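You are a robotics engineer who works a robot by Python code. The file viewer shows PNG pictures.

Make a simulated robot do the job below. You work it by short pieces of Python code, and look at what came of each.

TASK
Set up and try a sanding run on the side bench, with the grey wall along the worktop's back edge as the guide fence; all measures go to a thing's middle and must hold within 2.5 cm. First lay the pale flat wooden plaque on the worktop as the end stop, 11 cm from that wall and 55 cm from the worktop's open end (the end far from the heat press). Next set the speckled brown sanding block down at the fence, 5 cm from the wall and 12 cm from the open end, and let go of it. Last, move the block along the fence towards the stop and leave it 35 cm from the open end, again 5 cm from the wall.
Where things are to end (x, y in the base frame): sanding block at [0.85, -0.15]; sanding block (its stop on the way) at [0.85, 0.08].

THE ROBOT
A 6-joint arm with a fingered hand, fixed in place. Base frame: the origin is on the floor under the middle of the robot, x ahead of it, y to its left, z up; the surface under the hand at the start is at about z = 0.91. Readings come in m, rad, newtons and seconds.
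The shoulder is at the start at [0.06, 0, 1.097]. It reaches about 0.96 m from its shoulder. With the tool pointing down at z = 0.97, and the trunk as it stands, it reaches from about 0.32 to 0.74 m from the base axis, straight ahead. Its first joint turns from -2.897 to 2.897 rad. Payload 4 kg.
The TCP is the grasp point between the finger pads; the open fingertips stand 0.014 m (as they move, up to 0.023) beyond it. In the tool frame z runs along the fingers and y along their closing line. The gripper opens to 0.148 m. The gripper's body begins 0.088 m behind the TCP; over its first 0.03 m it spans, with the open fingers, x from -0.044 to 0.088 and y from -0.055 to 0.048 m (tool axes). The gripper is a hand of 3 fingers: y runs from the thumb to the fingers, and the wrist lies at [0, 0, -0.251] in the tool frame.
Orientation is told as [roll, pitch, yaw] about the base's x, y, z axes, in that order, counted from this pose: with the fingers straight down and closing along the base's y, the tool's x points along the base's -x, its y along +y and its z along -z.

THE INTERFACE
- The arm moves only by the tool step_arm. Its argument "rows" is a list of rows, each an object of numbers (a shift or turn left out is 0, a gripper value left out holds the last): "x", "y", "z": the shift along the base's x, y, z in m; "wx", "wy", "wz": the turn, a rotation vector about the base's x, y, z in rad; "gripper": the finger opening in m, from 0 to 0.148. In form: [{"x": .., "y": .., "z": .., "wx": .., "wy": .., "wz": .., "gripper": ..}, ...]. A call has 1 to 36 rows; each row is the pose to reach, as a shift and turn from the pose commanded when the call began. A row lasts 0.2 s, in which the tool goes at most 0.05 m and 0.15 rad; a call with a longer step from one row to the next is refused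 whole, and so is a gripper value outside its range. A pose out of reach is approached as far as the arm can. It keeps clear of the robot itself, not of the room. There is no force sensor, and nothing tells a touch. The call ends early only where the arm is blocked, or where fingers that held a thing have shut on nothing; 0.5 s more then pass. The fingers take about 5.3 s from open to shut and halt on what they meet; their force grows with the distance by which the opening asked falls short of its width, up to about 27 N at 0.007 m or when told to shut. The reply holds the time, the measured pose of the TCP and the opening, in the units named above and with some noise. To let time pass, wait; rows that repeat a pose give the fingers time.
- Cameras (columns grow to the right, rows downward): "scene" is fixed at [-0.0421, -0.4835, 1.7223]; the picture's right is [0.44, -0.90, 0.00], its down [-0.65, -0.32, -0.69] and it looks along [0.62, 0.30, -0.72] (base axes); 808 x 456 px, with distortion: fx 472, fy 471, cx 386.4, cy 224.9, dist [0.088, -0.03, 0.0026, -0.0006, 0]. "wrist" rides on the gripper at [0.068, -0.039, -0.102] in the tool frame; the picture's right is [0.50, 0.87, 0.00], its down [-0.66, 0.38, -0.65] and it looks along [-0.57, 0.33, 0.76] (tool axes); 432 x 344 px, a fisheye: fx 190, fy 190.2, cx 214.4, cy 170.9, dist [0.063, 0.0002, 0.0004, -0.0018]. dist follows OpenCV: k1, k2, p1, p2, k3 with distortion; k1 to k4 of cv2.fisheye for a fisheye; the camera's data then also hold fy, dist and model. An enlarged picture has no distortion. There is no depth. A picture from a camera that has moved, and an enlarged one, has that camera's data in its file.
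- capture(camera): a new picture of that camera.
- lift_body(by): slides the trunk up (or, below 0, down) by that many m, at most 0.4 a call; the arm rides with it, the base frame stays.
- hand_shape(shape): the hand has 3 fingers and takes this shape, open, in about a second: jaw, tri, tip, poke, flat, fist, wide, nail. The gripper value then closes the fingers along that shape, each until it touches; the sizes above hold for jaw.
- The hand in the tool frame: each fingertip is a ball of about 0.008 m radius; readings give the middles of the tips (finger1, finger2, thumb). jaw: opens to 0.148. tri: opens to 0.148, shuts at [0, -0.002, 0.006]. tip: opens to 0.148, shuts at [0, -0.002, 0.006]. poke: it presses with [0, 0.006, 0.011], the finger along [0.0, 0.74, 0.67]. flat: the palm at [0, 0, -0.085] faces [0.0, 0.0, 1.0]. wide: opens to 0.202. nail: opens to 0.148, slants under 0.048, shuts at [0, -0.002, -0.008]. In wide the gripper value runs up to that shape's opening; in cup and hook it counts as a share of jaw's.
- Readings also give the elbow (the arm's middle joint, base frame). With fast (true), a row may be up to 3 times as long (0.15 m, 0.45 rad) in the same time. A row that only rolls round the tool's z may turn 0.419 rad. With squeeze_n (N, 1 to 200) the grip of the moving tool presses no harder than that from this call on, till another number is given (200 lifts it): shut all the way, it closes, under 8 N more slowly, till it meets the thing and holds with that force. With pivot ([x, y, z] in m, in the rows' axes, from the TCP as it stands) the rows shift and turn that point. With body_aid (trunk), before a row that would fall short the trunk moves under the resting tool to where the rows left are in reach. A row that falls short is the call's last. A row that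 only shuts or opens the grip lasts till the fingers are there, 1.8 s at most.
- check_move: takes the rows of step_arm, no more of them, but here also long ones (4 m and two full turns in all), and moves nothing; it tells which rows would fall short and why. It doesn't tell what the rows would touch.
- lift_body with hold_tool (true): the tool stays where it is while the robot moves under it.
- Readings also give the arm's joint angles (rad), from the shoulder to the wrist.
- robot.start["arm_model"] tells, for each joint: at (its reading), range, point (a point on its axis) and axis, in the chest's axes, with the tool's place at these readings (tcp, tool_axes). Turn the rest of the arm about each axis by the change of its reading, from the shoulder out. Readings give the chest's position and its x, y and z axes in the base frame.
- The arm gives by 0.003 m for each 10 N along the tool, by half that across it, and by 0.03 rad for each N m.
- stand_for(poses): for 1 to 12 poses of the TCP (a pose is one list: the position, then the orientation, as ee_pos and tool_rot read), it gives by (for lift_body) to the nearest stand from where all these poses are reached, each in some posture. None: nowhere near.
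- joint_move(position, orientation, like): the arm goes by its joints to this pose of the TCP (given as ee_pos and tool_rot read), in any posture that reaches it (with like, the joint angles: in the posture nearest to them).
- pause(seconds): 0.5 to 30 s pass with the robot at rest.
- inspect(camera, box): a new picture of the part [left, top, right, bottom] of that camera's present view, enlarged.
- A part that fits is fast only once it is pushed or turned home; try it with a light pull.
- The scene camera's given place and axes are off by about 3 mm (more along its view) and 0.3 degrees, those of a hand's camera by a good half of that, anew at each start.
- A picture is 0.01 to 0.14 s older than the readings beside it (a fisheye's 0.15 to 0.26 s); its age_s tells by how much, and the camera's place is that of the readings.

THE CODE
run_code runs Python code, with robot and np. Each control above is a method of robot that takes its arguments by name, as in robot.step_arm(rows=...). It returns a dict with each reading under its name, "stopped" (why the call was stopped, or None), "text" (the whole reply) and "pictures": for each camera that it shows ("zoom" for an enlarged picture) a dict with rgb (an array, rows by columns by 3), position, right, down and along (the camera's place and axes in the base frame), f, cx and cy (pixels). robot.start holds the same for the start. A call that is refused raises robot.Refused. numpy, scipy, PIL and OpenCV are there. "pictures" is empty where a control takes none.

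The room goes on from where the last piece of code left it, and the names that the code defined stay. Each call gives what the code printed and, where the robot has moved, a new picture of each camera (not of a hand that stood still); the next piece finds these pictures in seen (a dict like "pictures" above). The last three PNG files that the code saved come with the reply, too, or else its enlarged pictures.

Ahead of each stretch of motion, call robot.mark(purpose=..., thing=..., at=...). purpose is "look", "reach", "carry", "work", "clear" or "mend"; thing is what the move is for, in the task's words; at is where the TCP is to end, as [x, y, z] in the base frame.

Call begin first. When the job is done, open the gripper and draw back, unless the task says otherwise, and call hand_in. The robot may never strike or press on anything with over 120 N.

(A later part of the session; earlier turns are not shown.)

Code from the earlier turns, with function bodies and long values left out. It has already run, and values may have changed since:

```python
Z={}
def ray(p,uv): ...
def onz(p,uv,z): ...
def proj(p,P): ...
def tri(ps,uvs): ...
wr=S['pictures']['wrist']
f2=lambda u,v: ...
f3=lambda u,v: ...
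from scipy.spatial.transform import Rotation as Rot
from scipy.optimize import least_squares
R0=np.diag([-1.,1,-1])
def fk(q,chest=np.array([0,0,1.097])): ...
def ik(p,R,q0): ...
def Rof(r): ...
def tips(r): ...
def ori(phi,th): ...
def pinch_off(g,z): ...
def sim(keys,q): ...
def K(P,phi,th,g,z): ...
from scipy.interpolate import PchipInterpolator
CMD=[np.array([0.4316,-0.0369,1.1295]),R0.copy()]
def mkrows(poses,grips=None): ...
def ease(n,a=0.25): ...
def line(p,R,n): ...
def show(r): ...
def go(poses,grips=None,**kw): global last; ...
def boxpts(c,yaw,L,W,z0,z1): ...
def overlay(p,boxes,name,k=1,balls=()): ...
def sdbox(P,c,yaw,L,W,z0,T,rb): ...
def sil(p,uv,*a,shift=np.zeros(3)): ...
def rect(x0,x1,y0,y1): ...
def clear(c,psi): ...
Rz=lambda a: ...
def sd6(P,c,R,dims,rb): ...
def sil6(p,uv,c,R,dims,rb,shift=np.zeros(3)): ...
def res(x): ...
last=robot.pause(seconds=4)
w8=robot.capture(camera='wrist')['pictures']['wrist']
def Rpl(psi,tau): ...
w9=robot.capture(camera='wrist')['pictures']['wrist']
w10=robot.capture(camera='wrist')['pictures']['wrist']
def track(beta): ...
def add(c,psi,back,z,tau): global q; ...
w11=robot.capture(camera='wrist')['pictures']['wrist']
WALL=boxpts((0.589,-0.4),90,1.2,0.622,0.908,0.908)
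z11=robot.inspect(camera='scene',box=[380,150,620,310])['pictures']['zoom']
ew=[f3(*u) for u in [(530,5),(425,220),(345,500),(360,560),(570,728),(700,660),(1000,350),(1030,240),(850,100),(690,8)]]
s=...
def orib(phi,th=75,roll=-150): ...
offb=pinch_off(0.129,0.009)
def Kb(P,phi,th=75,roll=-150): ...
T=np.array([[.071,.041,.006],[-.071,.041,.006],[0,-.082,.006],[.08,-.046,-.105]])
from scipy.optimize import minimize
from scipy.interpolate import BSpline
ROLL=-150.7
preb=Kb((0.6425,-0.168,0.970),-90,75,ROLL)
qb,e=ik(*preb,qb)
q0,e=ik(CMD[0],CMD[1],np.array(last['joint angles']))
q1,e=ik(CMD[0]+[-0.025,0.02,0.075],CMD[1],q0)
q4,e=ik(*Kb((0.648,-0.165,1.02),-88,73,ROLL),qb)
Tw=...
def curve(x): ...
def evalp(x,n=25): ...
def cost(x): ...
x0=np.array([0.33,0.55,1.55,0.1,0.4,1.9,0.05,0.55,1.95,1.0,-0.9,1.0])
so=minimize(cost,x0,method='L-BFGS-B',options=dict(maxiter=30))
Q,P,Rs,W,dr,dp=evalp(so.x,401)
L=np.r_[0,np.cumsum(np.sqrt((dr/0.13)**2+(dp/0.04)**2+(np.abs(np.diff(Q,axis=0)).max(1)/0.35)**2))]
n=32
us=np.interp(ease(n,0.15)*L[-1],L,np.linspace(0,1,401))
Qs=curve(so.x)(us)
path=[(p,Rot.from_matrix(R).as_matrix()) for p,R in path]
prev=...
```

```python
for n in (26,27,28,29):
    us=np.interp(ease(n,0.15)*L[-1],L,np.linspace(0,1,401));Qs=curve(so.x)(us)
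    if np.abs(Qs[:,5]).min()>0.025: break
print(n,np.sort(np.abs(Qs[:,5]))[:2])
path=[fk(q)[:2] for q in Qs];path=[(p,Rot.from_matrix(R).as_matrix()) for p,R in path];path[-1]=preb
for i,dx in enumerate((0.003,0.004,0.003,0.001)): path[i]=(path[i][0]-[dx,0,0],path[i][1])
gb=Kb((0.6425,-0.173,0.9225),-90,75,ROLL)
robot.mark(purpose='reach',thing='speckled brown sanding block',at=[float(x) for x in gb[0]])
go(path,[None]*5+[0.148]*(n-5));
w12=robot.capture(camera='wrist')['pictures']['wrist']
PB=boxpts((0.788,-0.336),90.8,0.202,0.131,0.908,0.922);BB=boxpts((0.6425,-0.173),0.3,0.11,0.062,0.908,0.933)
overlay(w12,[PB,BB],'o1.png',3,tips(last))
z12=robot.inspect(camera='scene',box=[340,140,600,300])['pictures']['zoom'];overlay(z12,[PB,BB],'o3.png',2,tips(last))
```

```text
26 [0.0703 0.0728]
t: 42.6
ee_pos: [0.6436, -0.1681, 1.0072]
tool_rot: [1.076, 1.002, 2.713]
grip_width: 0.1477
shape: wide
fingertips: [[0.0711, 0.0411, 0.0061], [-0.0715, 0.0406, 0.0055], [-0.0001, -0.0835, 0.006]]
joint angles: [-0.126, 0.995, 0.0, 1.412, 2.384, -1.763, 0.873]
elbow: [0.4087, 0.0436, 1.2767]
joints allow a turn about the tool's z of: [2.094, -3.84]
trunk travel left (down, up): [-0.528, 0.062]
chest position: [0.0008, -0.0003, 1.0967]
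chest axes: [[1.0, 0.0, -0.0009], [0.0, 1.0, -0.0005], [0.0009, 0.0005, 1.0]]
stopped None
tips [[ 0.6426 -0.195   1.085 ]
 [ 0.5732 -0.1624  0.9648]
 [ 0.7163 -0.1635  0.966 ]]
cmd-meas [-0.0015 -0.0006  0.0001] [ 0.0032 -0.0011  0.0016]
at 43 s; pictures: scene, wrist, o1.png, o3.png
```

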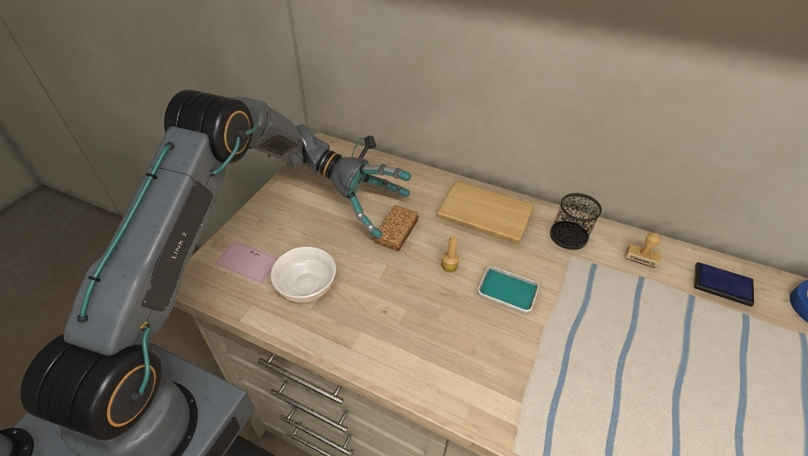

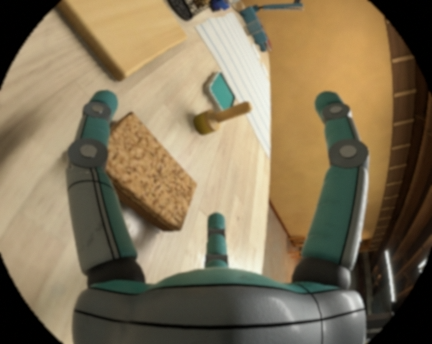

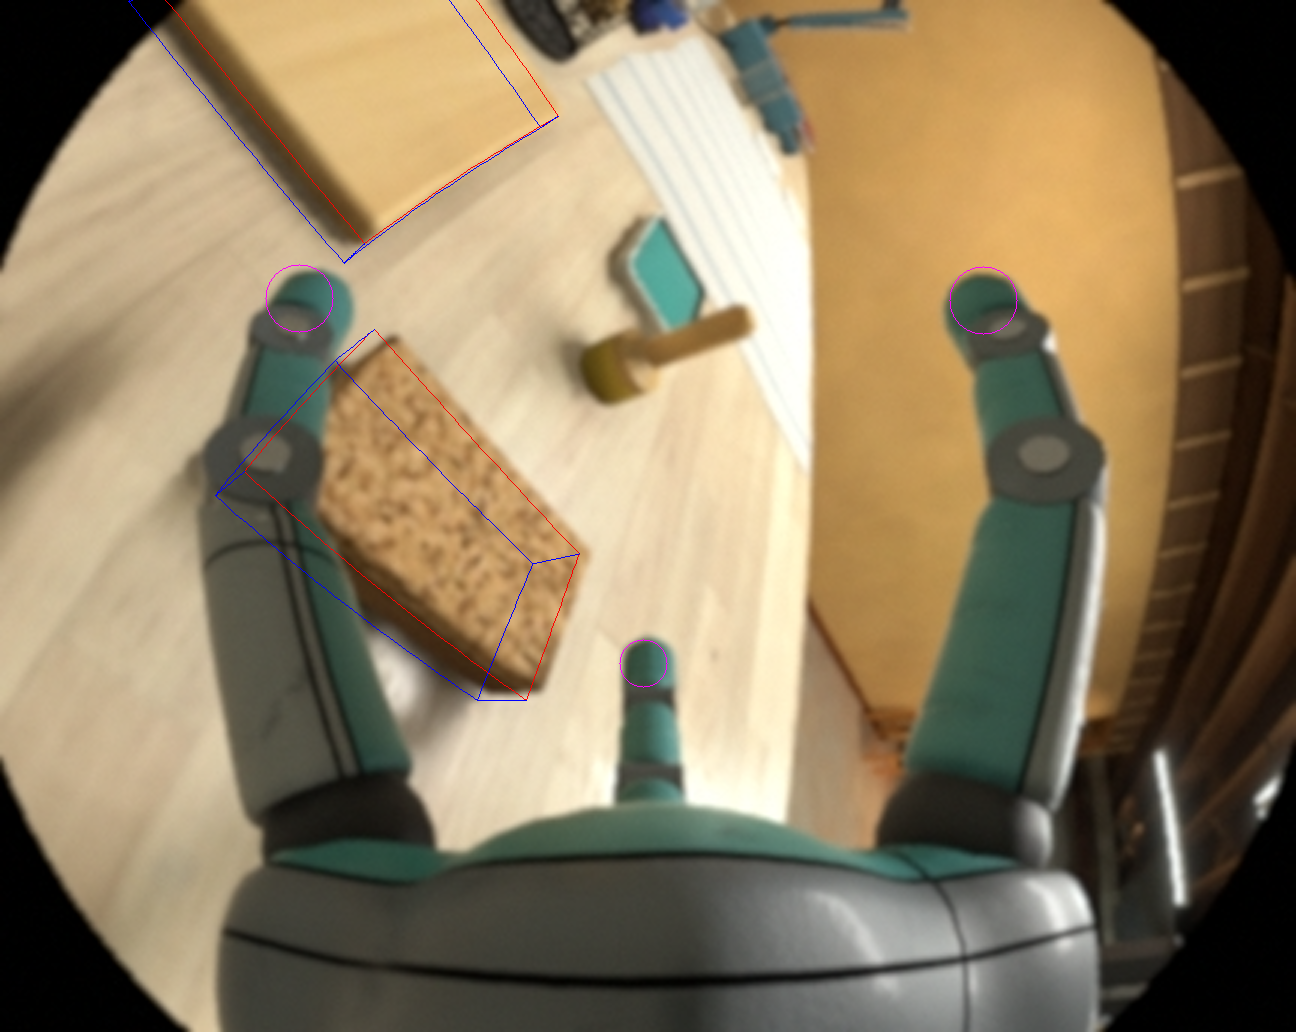

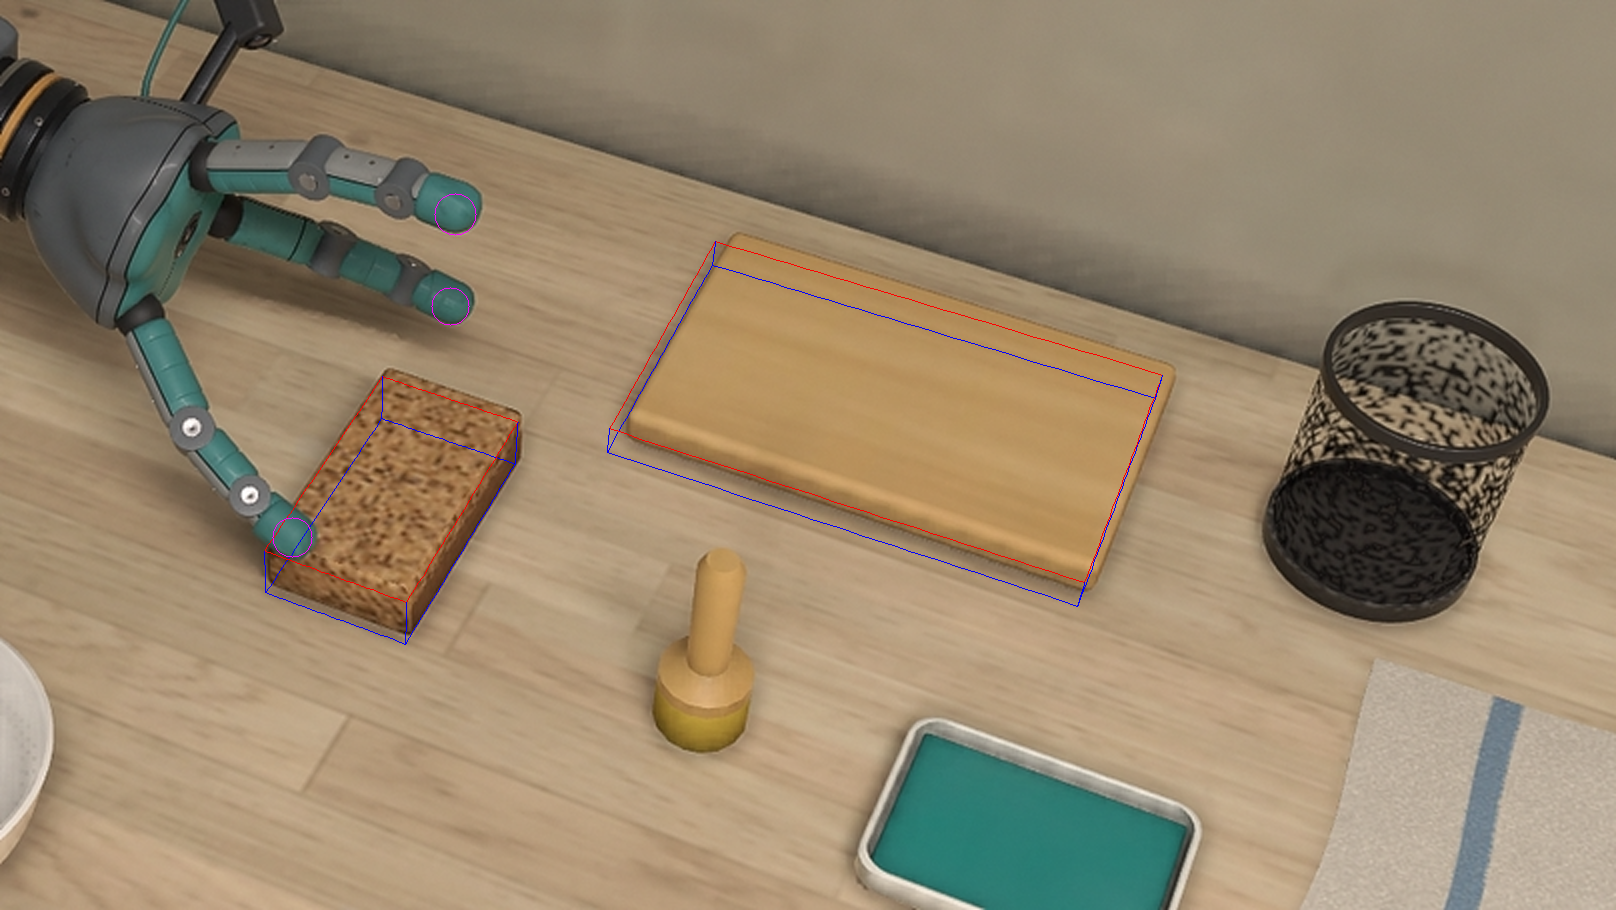

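```python
gb=Kb((0.641,-0.1745,0.9228),-90,75,ROLL)
path=line(*gb,6)
go(path+[path[-1]],[None]*6+[0.0],squeeze_n=10);
w13=robot.capture(camera='wrist')['pictures']['wrist']
overlay(w13,[BB],'o1.png',3,tips(last))
z13=robot.inspect(camera='scene',box=[320,150,460,270])['pictures']['zoom'];overlay(z13,[],'o3.png',2,tips(last))
```

```text
t: 49.9
ee_pos: [0.6416, -0.1752, 0.961]
tool_rot: [1.076, 1.002, 2.712]
grip_width: 0.0878
shape: wide
fingertips: [[0.0058, 0.0026, 0.0059], [-0.0645, 0.038, 0.0069], [-0.0001, -0.0744, 0.0061]]
joint angles: [-0.113, 1.08, 0.0, 1.4, 2.351, -1.728, 0.925]
elbow: [0.4215, 0.0399, 1.2482]
joints allow a turn about the tool's z of: [2.094, -3.84]
trunk travel left (down, up): [-0.528, 0.062]
chest position: [0.0008, -0.0003, 1.0967]
chest axes: [[1.0, 0.0, -0.0009], [0.0, 1.0, -0.0005], [0.0009, 0.0005, 1.0]]
stopped None
tips [[ 0.6422 -0.1825  0.9656]
 [ 0.5769 -0.1721  0.9229]
 [ 0.7064 -0.1719  0.9241]]
cmd-meas [-0.001   0.     -0.0009] [ 0.0032 -0.0011  0.0026]
at 50 s; pictures: scene, wrist, o1.png, o3.png
```

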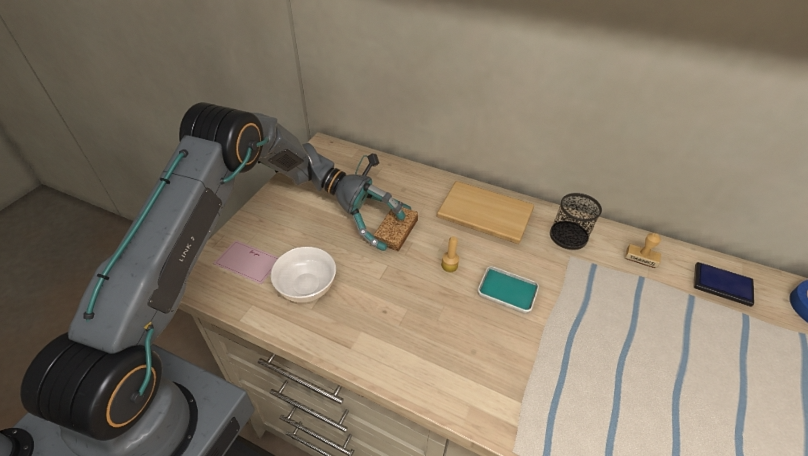

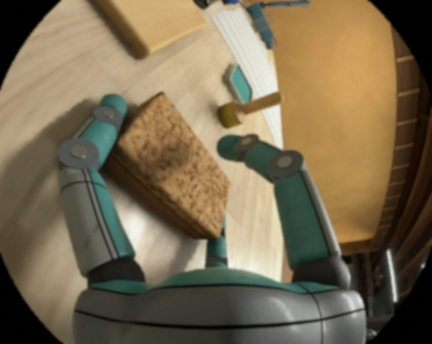

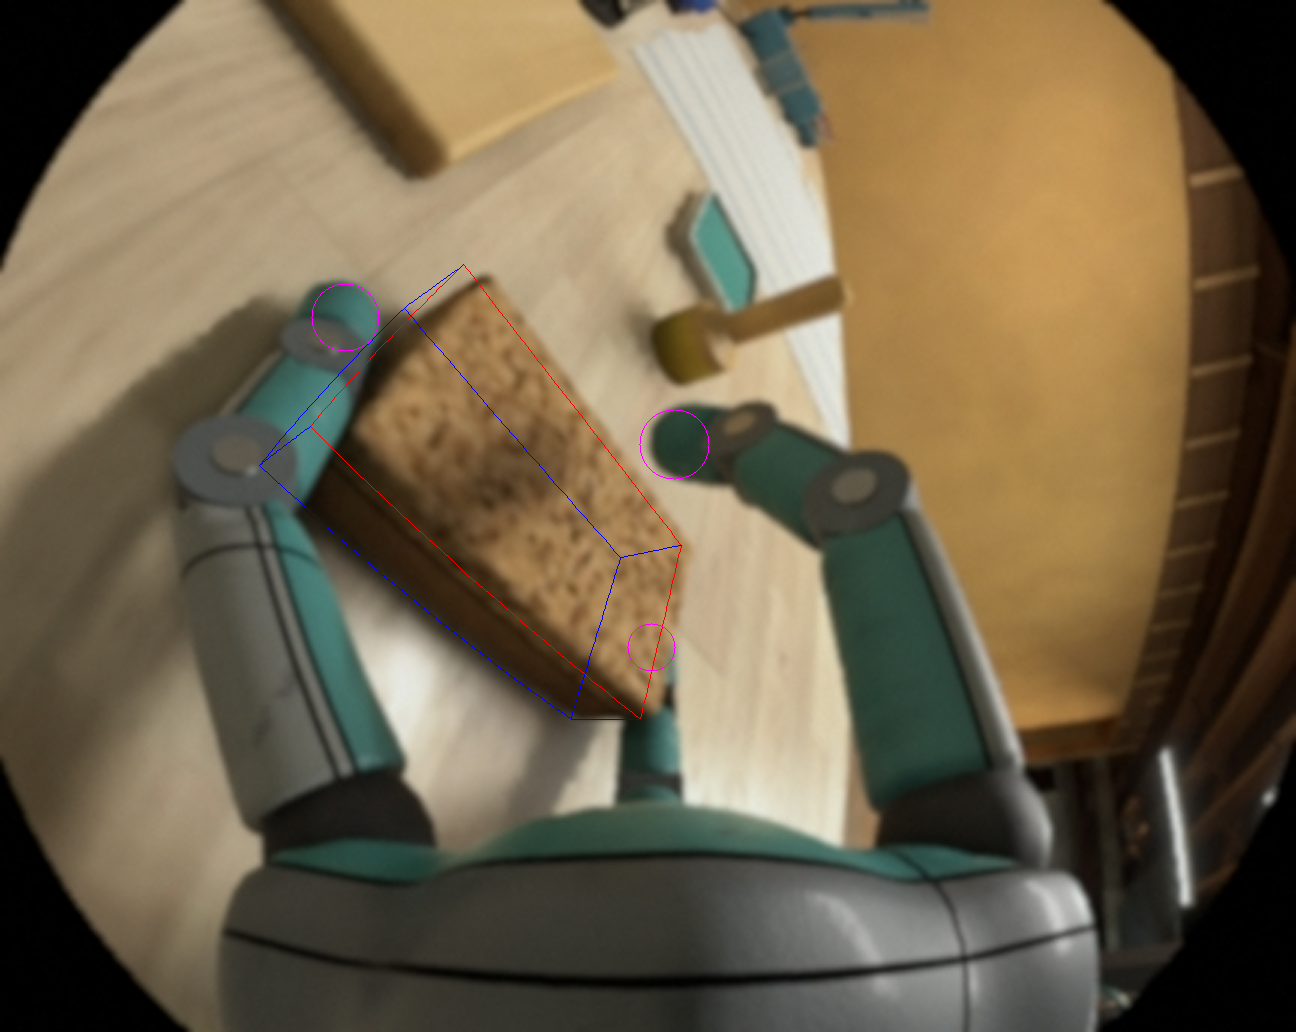

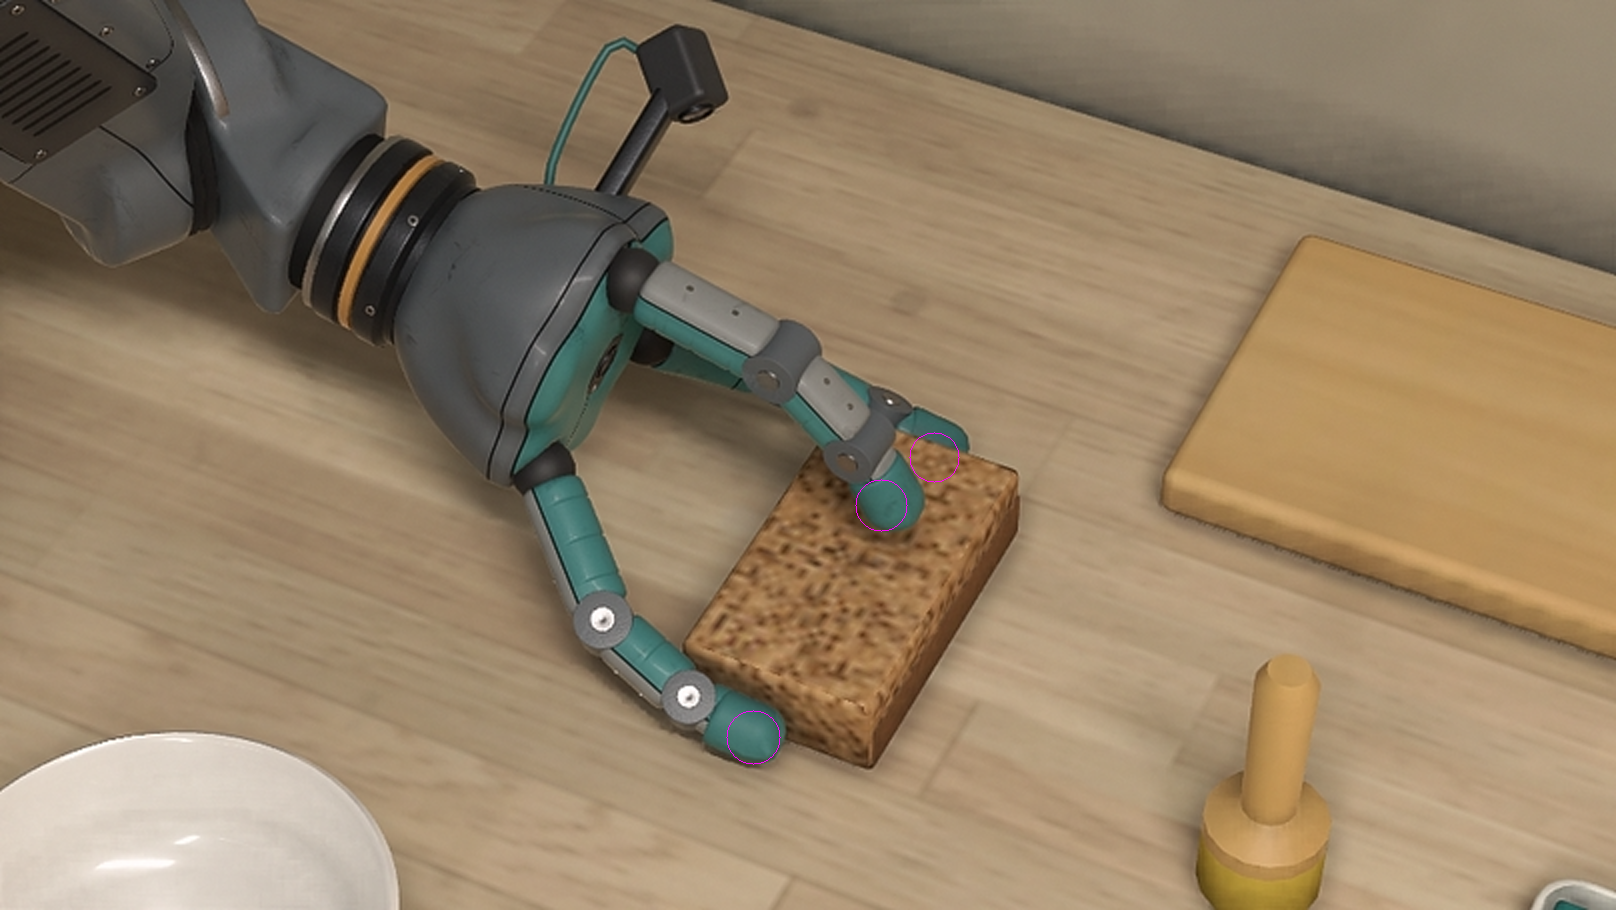

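```python
robot.mark(purpose='carry',thing='speckled brown sanding block',at=[float(x) for x in Kb((0.845,0.08,0.9228),0,75,ROLL)[0]])
go(line(CMD[0]+[0,0.002,0.024],CMD[1],5));
w14=robot.capture(camera='wrist')['pictures']['wrist']
overlay(w14,[],'o1.png',3,tips(last))
z14=robot.inspect(camera='scene',box=[320,150,460,270])['pictures']['zoom'];overlay(z14,[],'o3.png',2,tips(last))
```

```text
t: 51.4
ee_pos: [0.6404, -0.1739, 0.9844]
tool_rot: [1.075, 1.002, 2.712]
grip_width: 0.0812
shape: wide
fingertips: [[-0.0049, -0.0035, -0.0027], [-0.0581, 0.0397, 0.0059], [0.0006, -0.0655, 0.0049]]
joint angles: [-0.117, 1.033, 0.0, 1.417, 2.363, -1.738, 0.901]
elbow: [0.4134, 0.0415, 1.2656]
joints allow a turn about the tool's z of: [2.094, -3.84]
trunk travel left (down, up): [-0.528, 0.062]
chest position: [0.0008, -0.0003, 1.0967]
chest axes: [[1.0, 0.0, -0.0009], [0.0, 1.0, -0.0005], [0.0009, 0.0005, 1.0]]
stopped None
tips [[ 0.6411 -0.1698  0.9793]
 [ 0.5773 -0.1715  0.9527]
 [ 0.6978 -0.1707  0.9526]]
cmd-meas [ 0.0002  0.0007 -0.0003] [ 0.0027 -0.0008  0.0018]
at 51 s; pictures: scene, wrist, o1.png, o3.png
```

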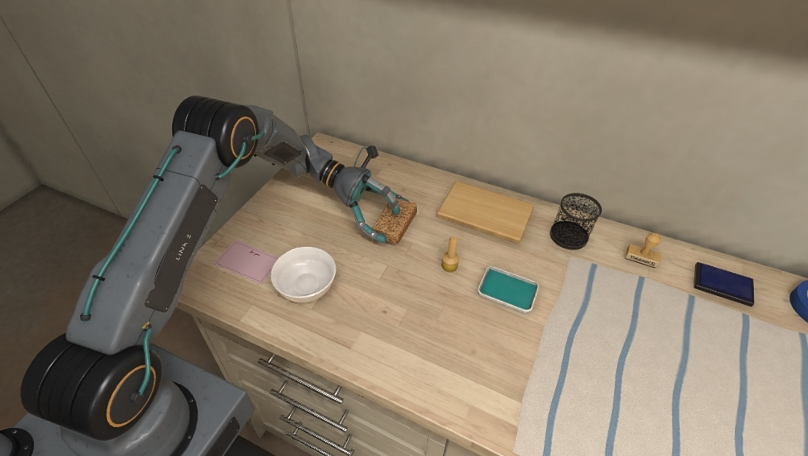

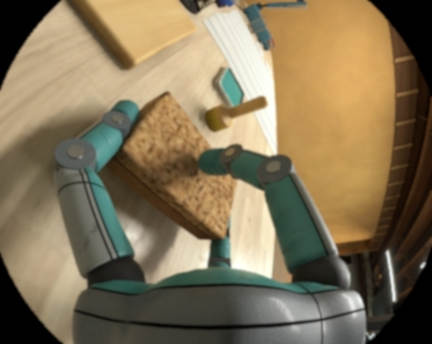

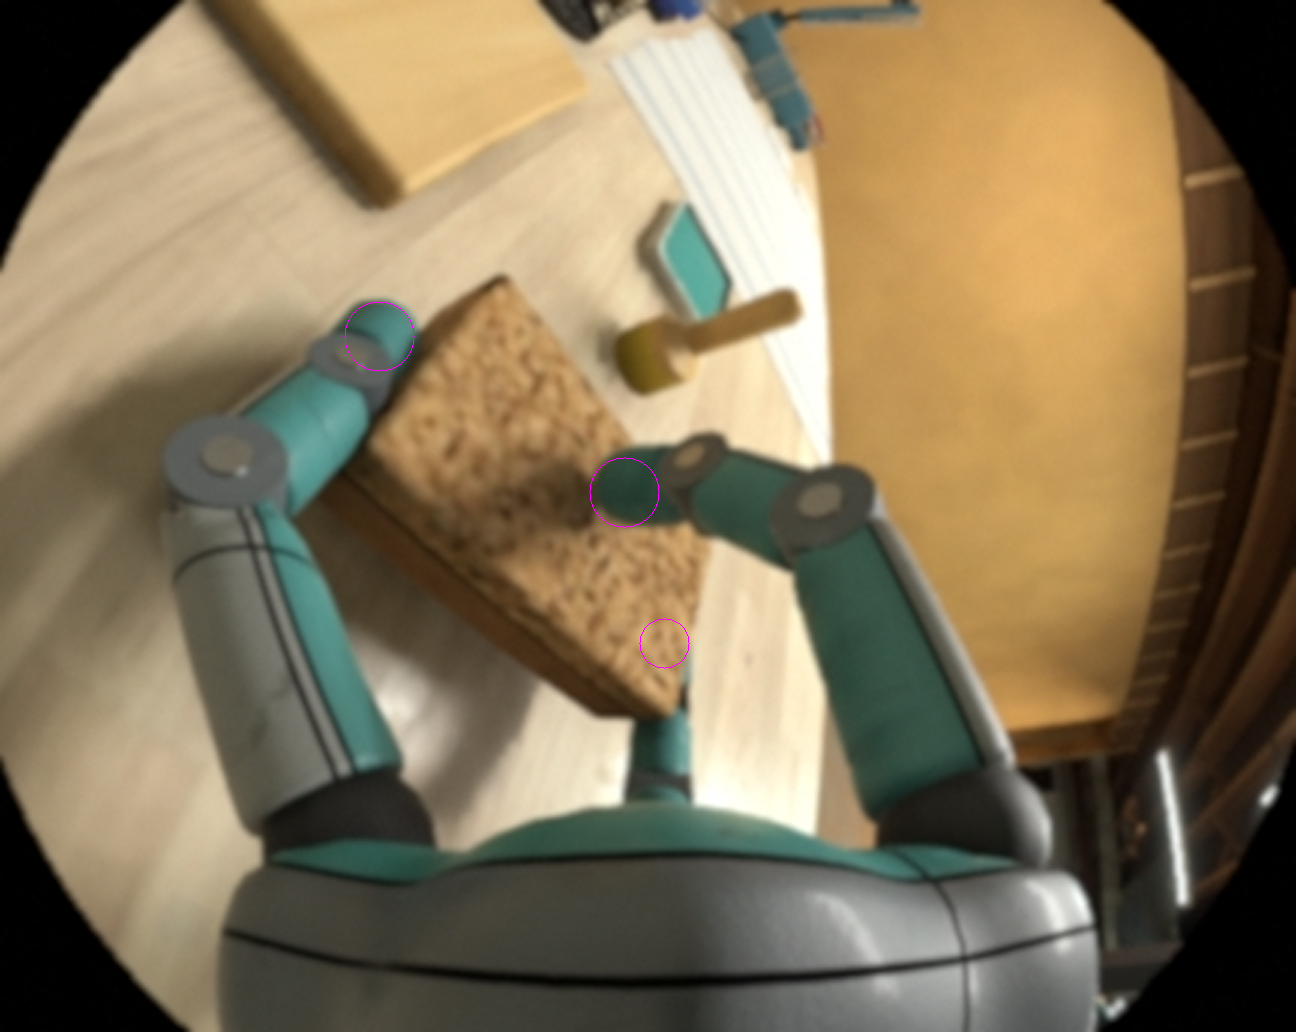

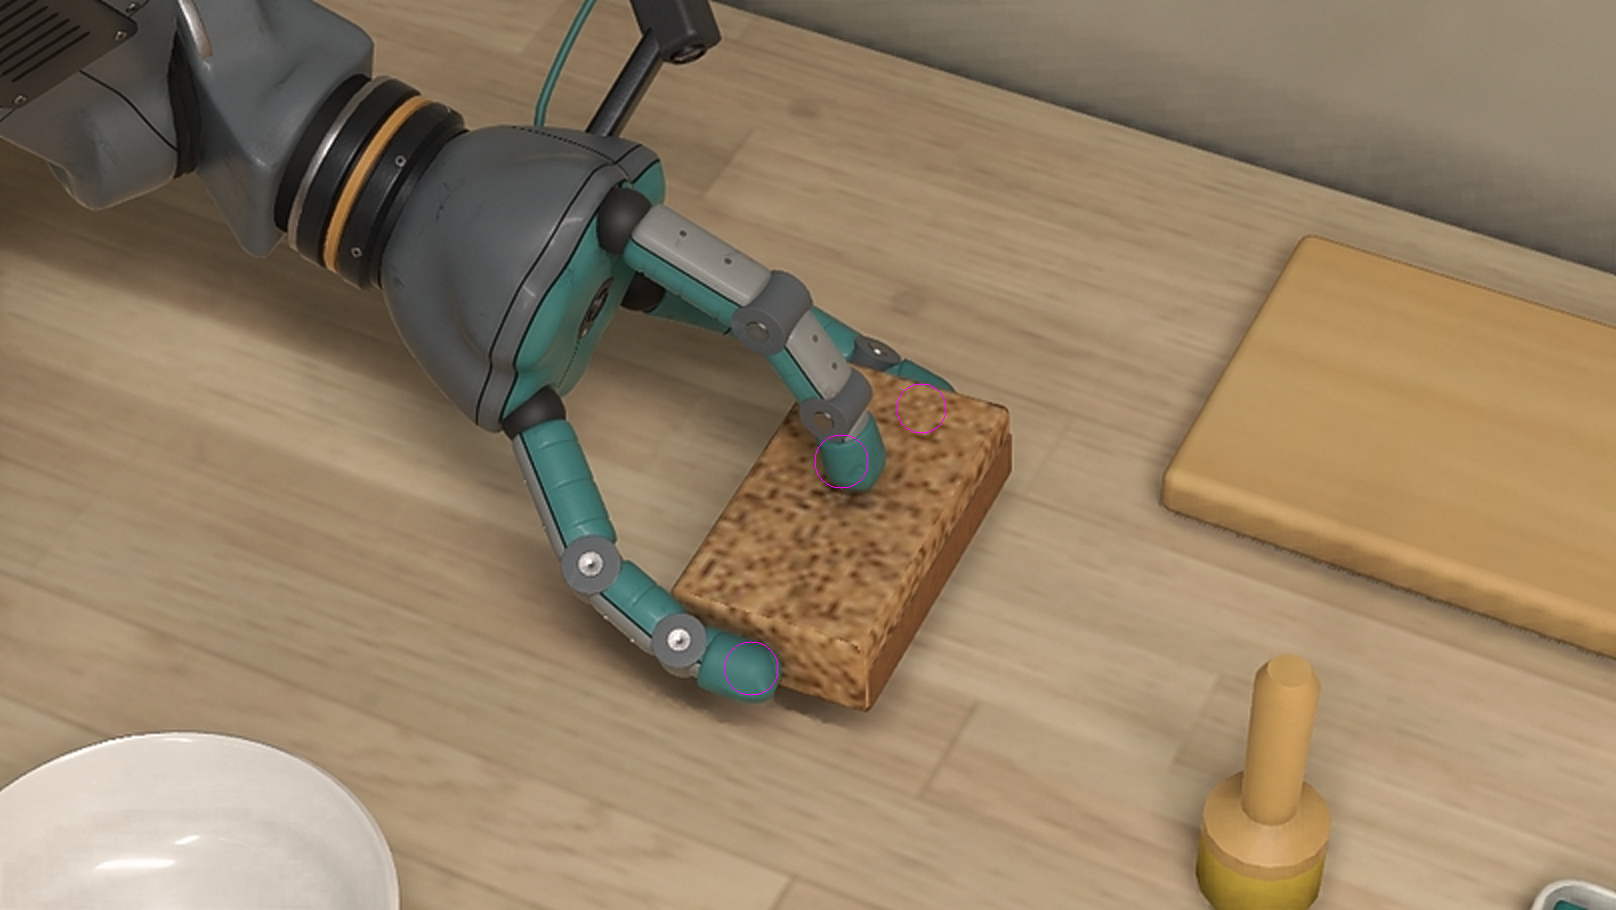

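```python
def corners(x,dims):
    R=Rot.from_euler('ZYX',x[3:6],degrees=True).as_matrix()
    return lambda s:x[:3]+(np.array(s)*np.array(dims)/2)@R.T
sg_s=[(1,-1,1),(-1,-1,1),(-1,1,1),(-1,-1,-1),(1,-1,-1)];sg_w=[(1,-1,1),(-1,-1,1),(-1,1,1),(1,1,1),(-1,1,-1)]
def fitb(zs,us,ws,uw):
    def res(x):
        c=corners(x,(x[6],0.062,0.025))
        return np.r_[(proj(zs,c(sg_s)+[0.0055,0,0])-[f2(*u) for u in us]).ravel()/zs['f']*1.1,(proj(ws,c(sg_w))-[f3(*u) for u in uw]).ravel()/190*0.15]
    s=least_squares(res,[0.64,-0.174,0.93,0,0,0,0.11],x_scale=[.001]*3+[1]*3+[.001]);print(s.x,np.sqrt(np.mean(s.fun**2)));return s.x
xr=fitb(z13,[(1017,470),(873,712),(684,645),(873,768),(1019,522)],w13,[(487,275),(692,545),(650,716),(348,425),(577,716)])
xb=fitb(z14,[(1008,405),(869,651),(673,592),(868,710),(1012,468)],w14,[(505,275),(712,545),(668,715),(368,440),(600,717)])
bT=CMD[1].T@(xb[:3]-np.array(last['ee_pos']));print(bT)
CT=(corners(xb,(0.11,0.062,0.025))([(a,b,c) for a in(1,-1) for b in (1,-1) for c in (1,-1)])-np.array(last['ee_pos']))@CMD[1]
Re=orib(0,75,ROLL);pe=np.array([0.847,0.08,0])-Re@bT;pe[2]=0.908-(CT@Re.T)[:,2].min();print('end',pe,'corner heights',(pe+CT@Re.T)[:,2])
```

```text
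[ 0.64   -0.1734  0.9246  0.1714 -2.1281  0.5499  0.1075] 0.0008346287208498713
[ 0.6354 -0.1726  0.9532  1.3413 -1.2476 -1.2404  0.1079] 0.0009876686670260285
[-0.029  -0.0106  0.0068]
end [0.8483 0.085  0.9536] corner heights [0.9354 0.9104 0.9367 0.9117 0.933  0.908  0.9343 0.9093]
at 51 s; pictures: none, as the robot has not moved
```

```python
Re=orib(-0.7,75,ROLL);pe=np.array([0.8475,0.0825,0.9555])
wv=np.array([0,0,-0.251]);W0=CMD[0]+CMD[1]@wv;W1=pe+Re@wv
path=[];n=19;se=np.r_[ease(17,0.25),1,1,1];hz=PchipInterpolator([0,4,12,17,20],[0,0.005,0.005,-0.017,W1[2]-W0[2]])
for i,s_ in enumerate(se):
    R=orib(-90+89.3*s_,75,ROLL);k=1-(1-s_)**2;W=W0+(W1-W0)*k;W[2]=W0[2]+hz(i+1);path.append((W-R@wv,R))
mx=max((p+CT@R.T)[:,0].max() for p,R in path);print('max x',mx);assert mx<0.886
go(path);
w15=robot.capture(camera='wrist')['pictures']['wrist']
BB=boxpts((0.85,0.08),90,0.11,0.062,0.908,0.933)
overlay(w15,[BB,WALL],'o1.png',3,tips(last))
z15=robot.inspect(camera='scene',box=[270,85,410,205])['pictures']['zoom'];overlay(z15,[BB,WALL],'o3.png',2,tips(last))
```

```text
max x 0.8812587364676439
t: 55.7
ee_pos: [0.8473, 0.0832, 0.9574]
tool_rot: [1.078, 1.001, -2.005]
grip_width: 0.0815
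shape: wide
fingertips: [[-0.0049, -0.0035, -0.0027], [-0.0611, 0.0405, 0.0047], [0.0004, -0.0661, 0.0059]]
joint angles: [-0.155, 1.028, 0.0, 1.559, 0.468, -0.895, 1.168]
elbow: [0.4141, 0.0566, 1.2651]
joints allow a turn about the tool's z of: [1.745, -4.189]
trunk travel left (down, up): [-0.528, 0.062]
chest position: [0.0007, -0.0001, 1.0968]
chest axes: [[1.0, 0.0, -0.0008], [0.0, 1.0, -0.0006], [0.0008, 0.0006, 1.0]]
stopped None
tips [[0.8432 0.0839 0.9523]
 [0.8427 0.0179 0.924 ]
 [0.8454 0.141  0.9248]]
cmd-meas [ 0.0002 -0.0007 -0.0019] [ 0.0024  0.0037 -0.0033]
at 56 s; pictures: scene, wrist, o1.png, o3.png
```

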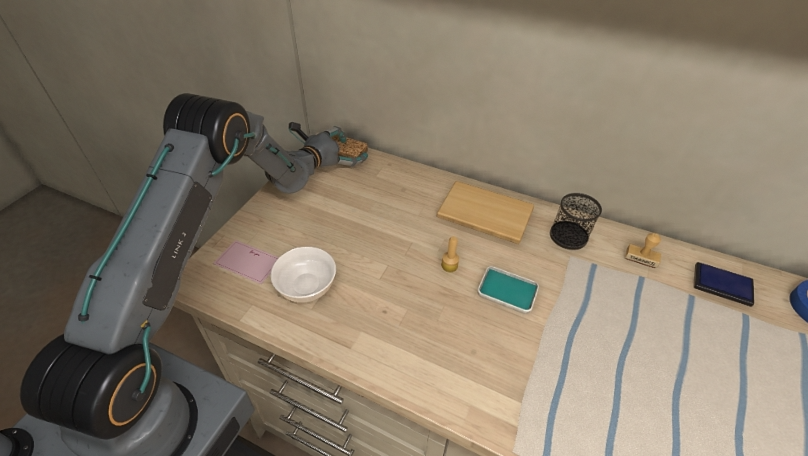

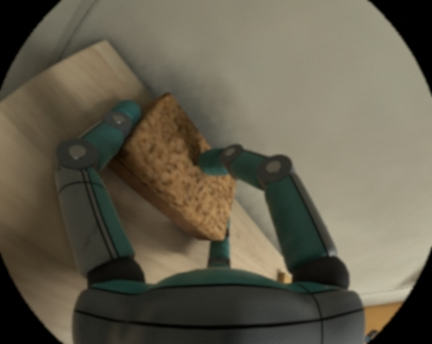

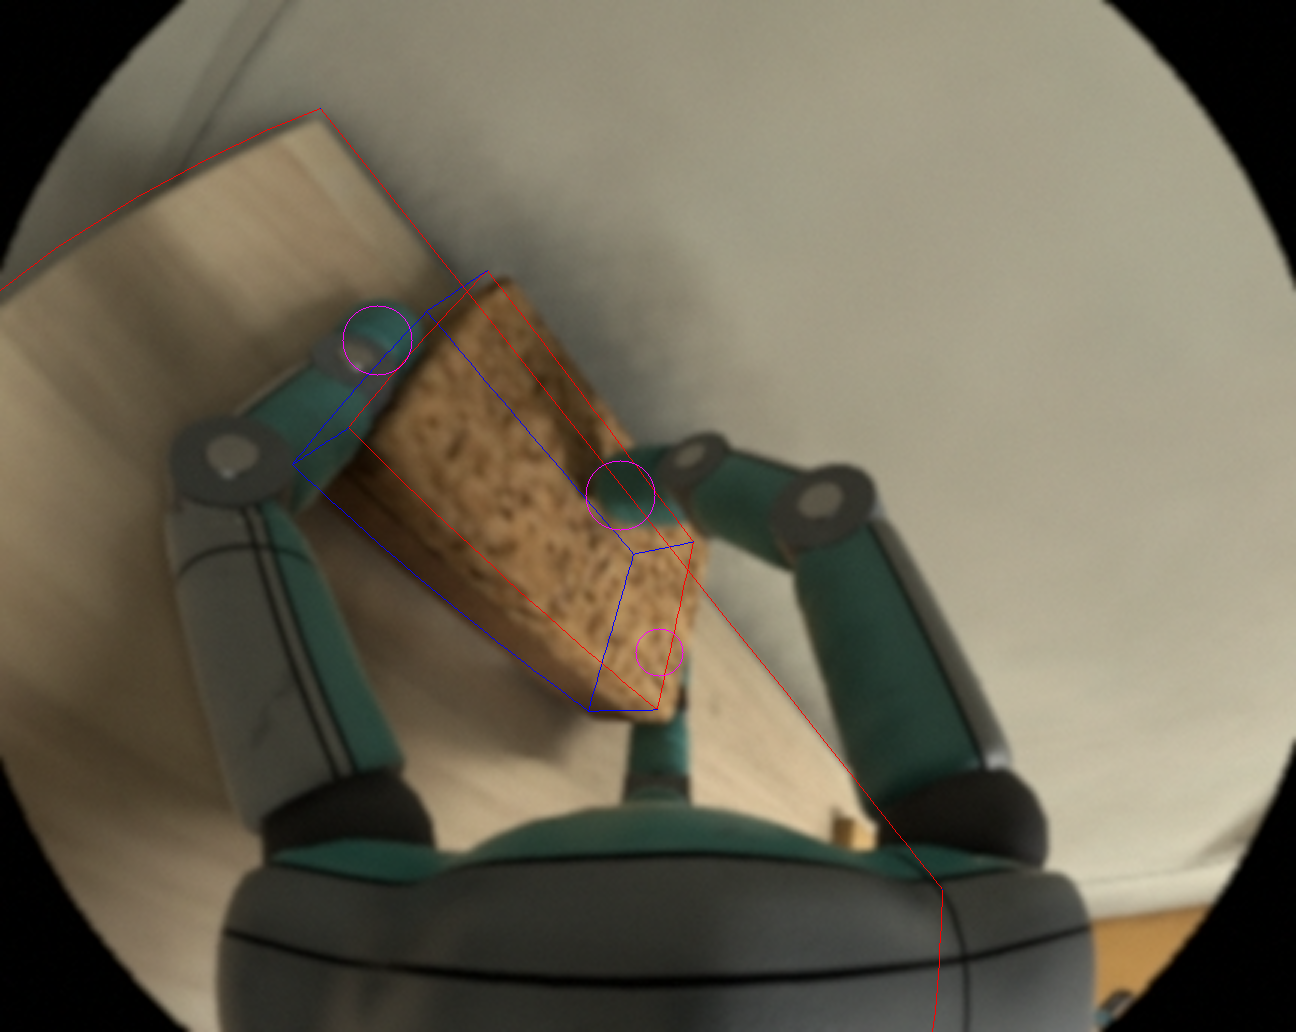

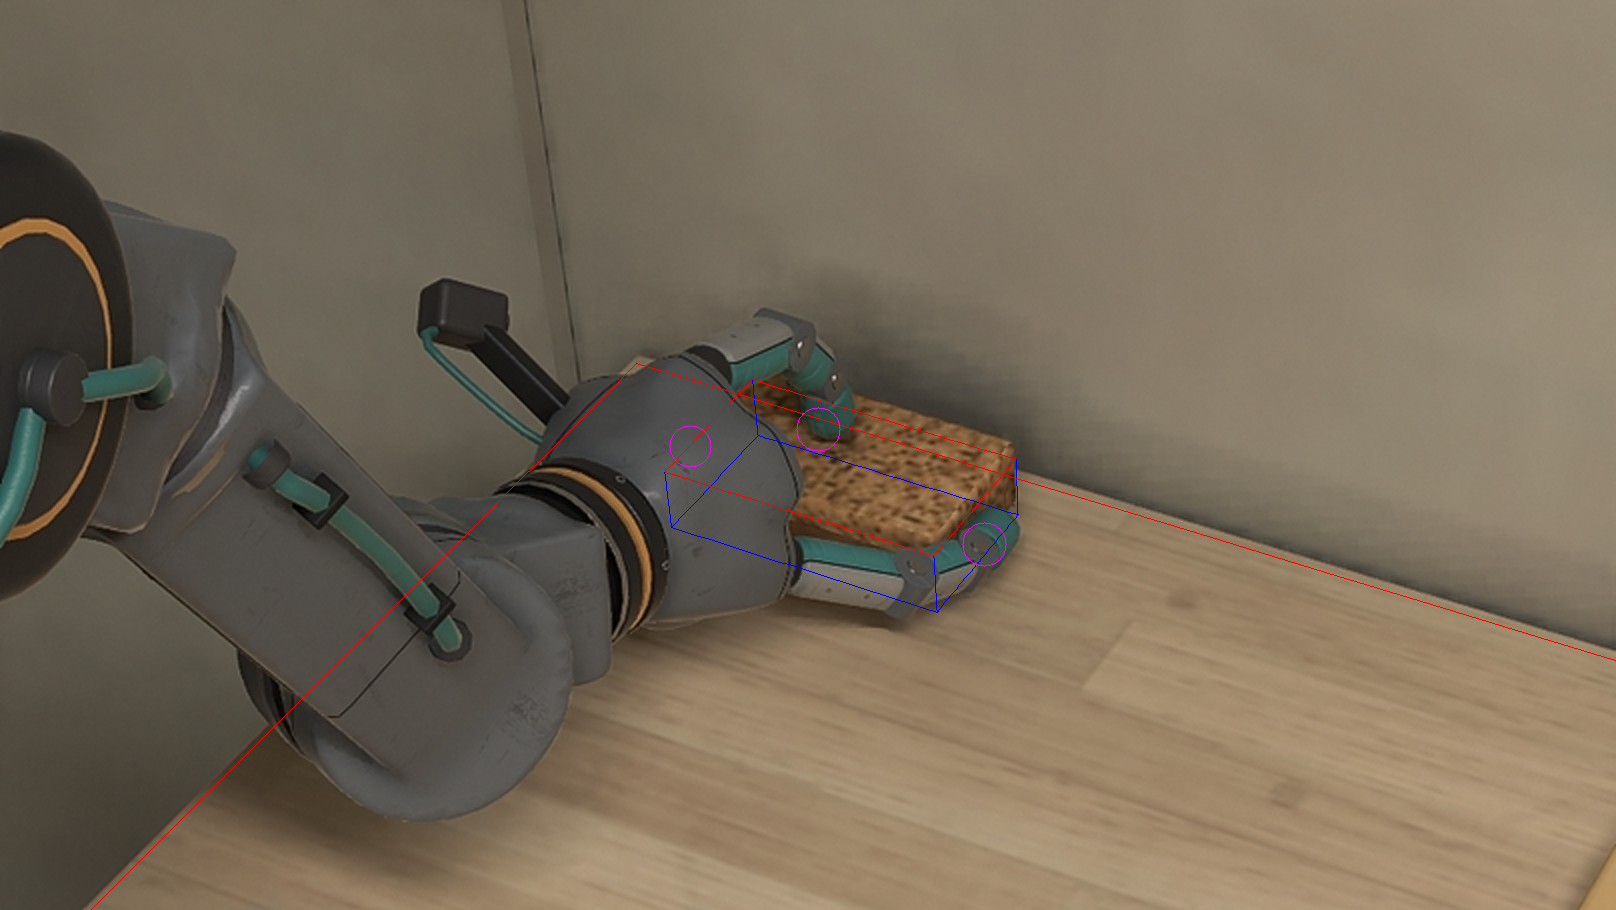

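```python
pr=np.array([0.830,0.080,0.963])
robot.mark(purpose='clear',thing='speckled brown sanding block',at=pr.tolist())
go([(CMD[0].copy(),CMD[1].copy())],0.138);
print(np.linalg.norm(np.array(last['fingertips'])[:,:2],axis=1))
```

```text
t: 58.4
ee_pos: [0.8497, 0.0836, 0.9555]
tool_rot: [1.077, 0.998, -2.007]
grip_width: 0.1296
shape: wide
fingertips: [[0.0562, 0.0317, 0.0076], [-0.0662, 0.0413, 0.0063], [0.0005, -0.073, 0.006]]
joint angles: [-0.155, 1.031, 0.0, 1.555, 0.468, -0.892, 1.164]
elbow: [0.4108, 0.0563, 1.2671]
joints allow a turn about the tool's z of: [1.745, -4.189]
trunk travel left (down, up): [-0.528, 0.062]
chest position: [0.0007, -0.0001, 1.0968]
chest axes: [[1.0, 0.0001, -0.0008], [-0.0001, 1.0, -0.0006], [0.0008, 0.0006, 1.0]]
stopped None
tips [[0.8736 0.0835 1.0159]
 [0.8455 0.015  0.918 ]
 [0.8471 0.1474 0.9195]]
cmd-meas [-0.0022 -0.0011 -0.    ] [ 0.0049  0.0019 -0.0021]
[0.0645 0.078  0.073 ]
at 58 s; pictures: scene, wrist
```

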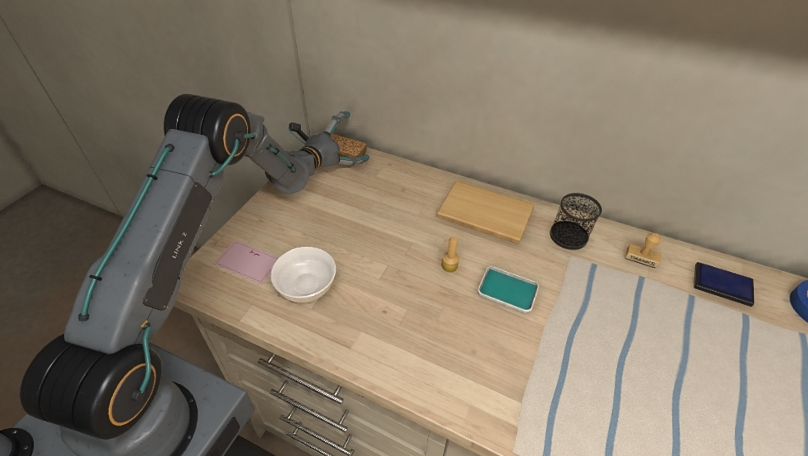

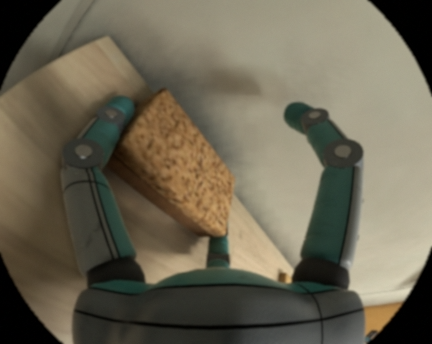

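```python
Re=CMD[1].copy()
ps_=[(0.8475,0.0822,0.957),(0.8475,0.0818,0.959),(0.847,0.0812,0.961),(0.844,0.0805,0.9628),(0.838,0.080,0.9638),(0.831,0.080,0.964),(0.828,0.080,0.964)]
go([(np.array(p),Re) for p in ps_],0.165);
last=robot.pause(seconds=1.0)
w16=robot.capture(camera='wrist')['pictures']['wrist']
overlay(w16,[BB,WALL],'o1.png',3,tips(last))
z16=robot.inspect(camera='scene',box=[270,85,410,205])['pictures']['zoom'];overlay(z16,[],'o3.png',2,tips(last))
```

```text
t: 60.3
ee_pos: [0.8288, 0.0797, 0.9658]
tool_rot: [1.082, 0.994, -2.001]
grip_width: 0.1671
shape: wide
fingertips: [[0.0774, 0.0454, 0.0017], [-0.0826, 0.048, -0.0029], [-0.0002, -0.0895, 0.0011]]
joint angles: [-0.155, 0.981, 0.0, 1.651, 0.473, -0.946, 1.19]
elbow: [0.4027, 0.0546, 1.2846]
joints allow a turn about the tool's z of: [1.745, -4.189]
trunk travel left (down, up): [-0.528, 0.062]
chest position: [0.0006, -0.0002, 1.0968]
chest axes: [[1.0, 0.0, -0.0007], [0.0, 1.0, -0.0006], [0.0007, 0.0006, 1.0]]
stopped None
tips [[ 0.8534  0.0786  1.0521]
 [ 0.8129 -0.0029  0.9204]
 [ 0.8192  0.1573  0.9223]]
cmd-meas [-0.0008  0.0003 -0.0018] [ 0.0097  0.0027 -0.0039]
at 61 s; pictures: scene, wrist, o1.png, o3.png
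```

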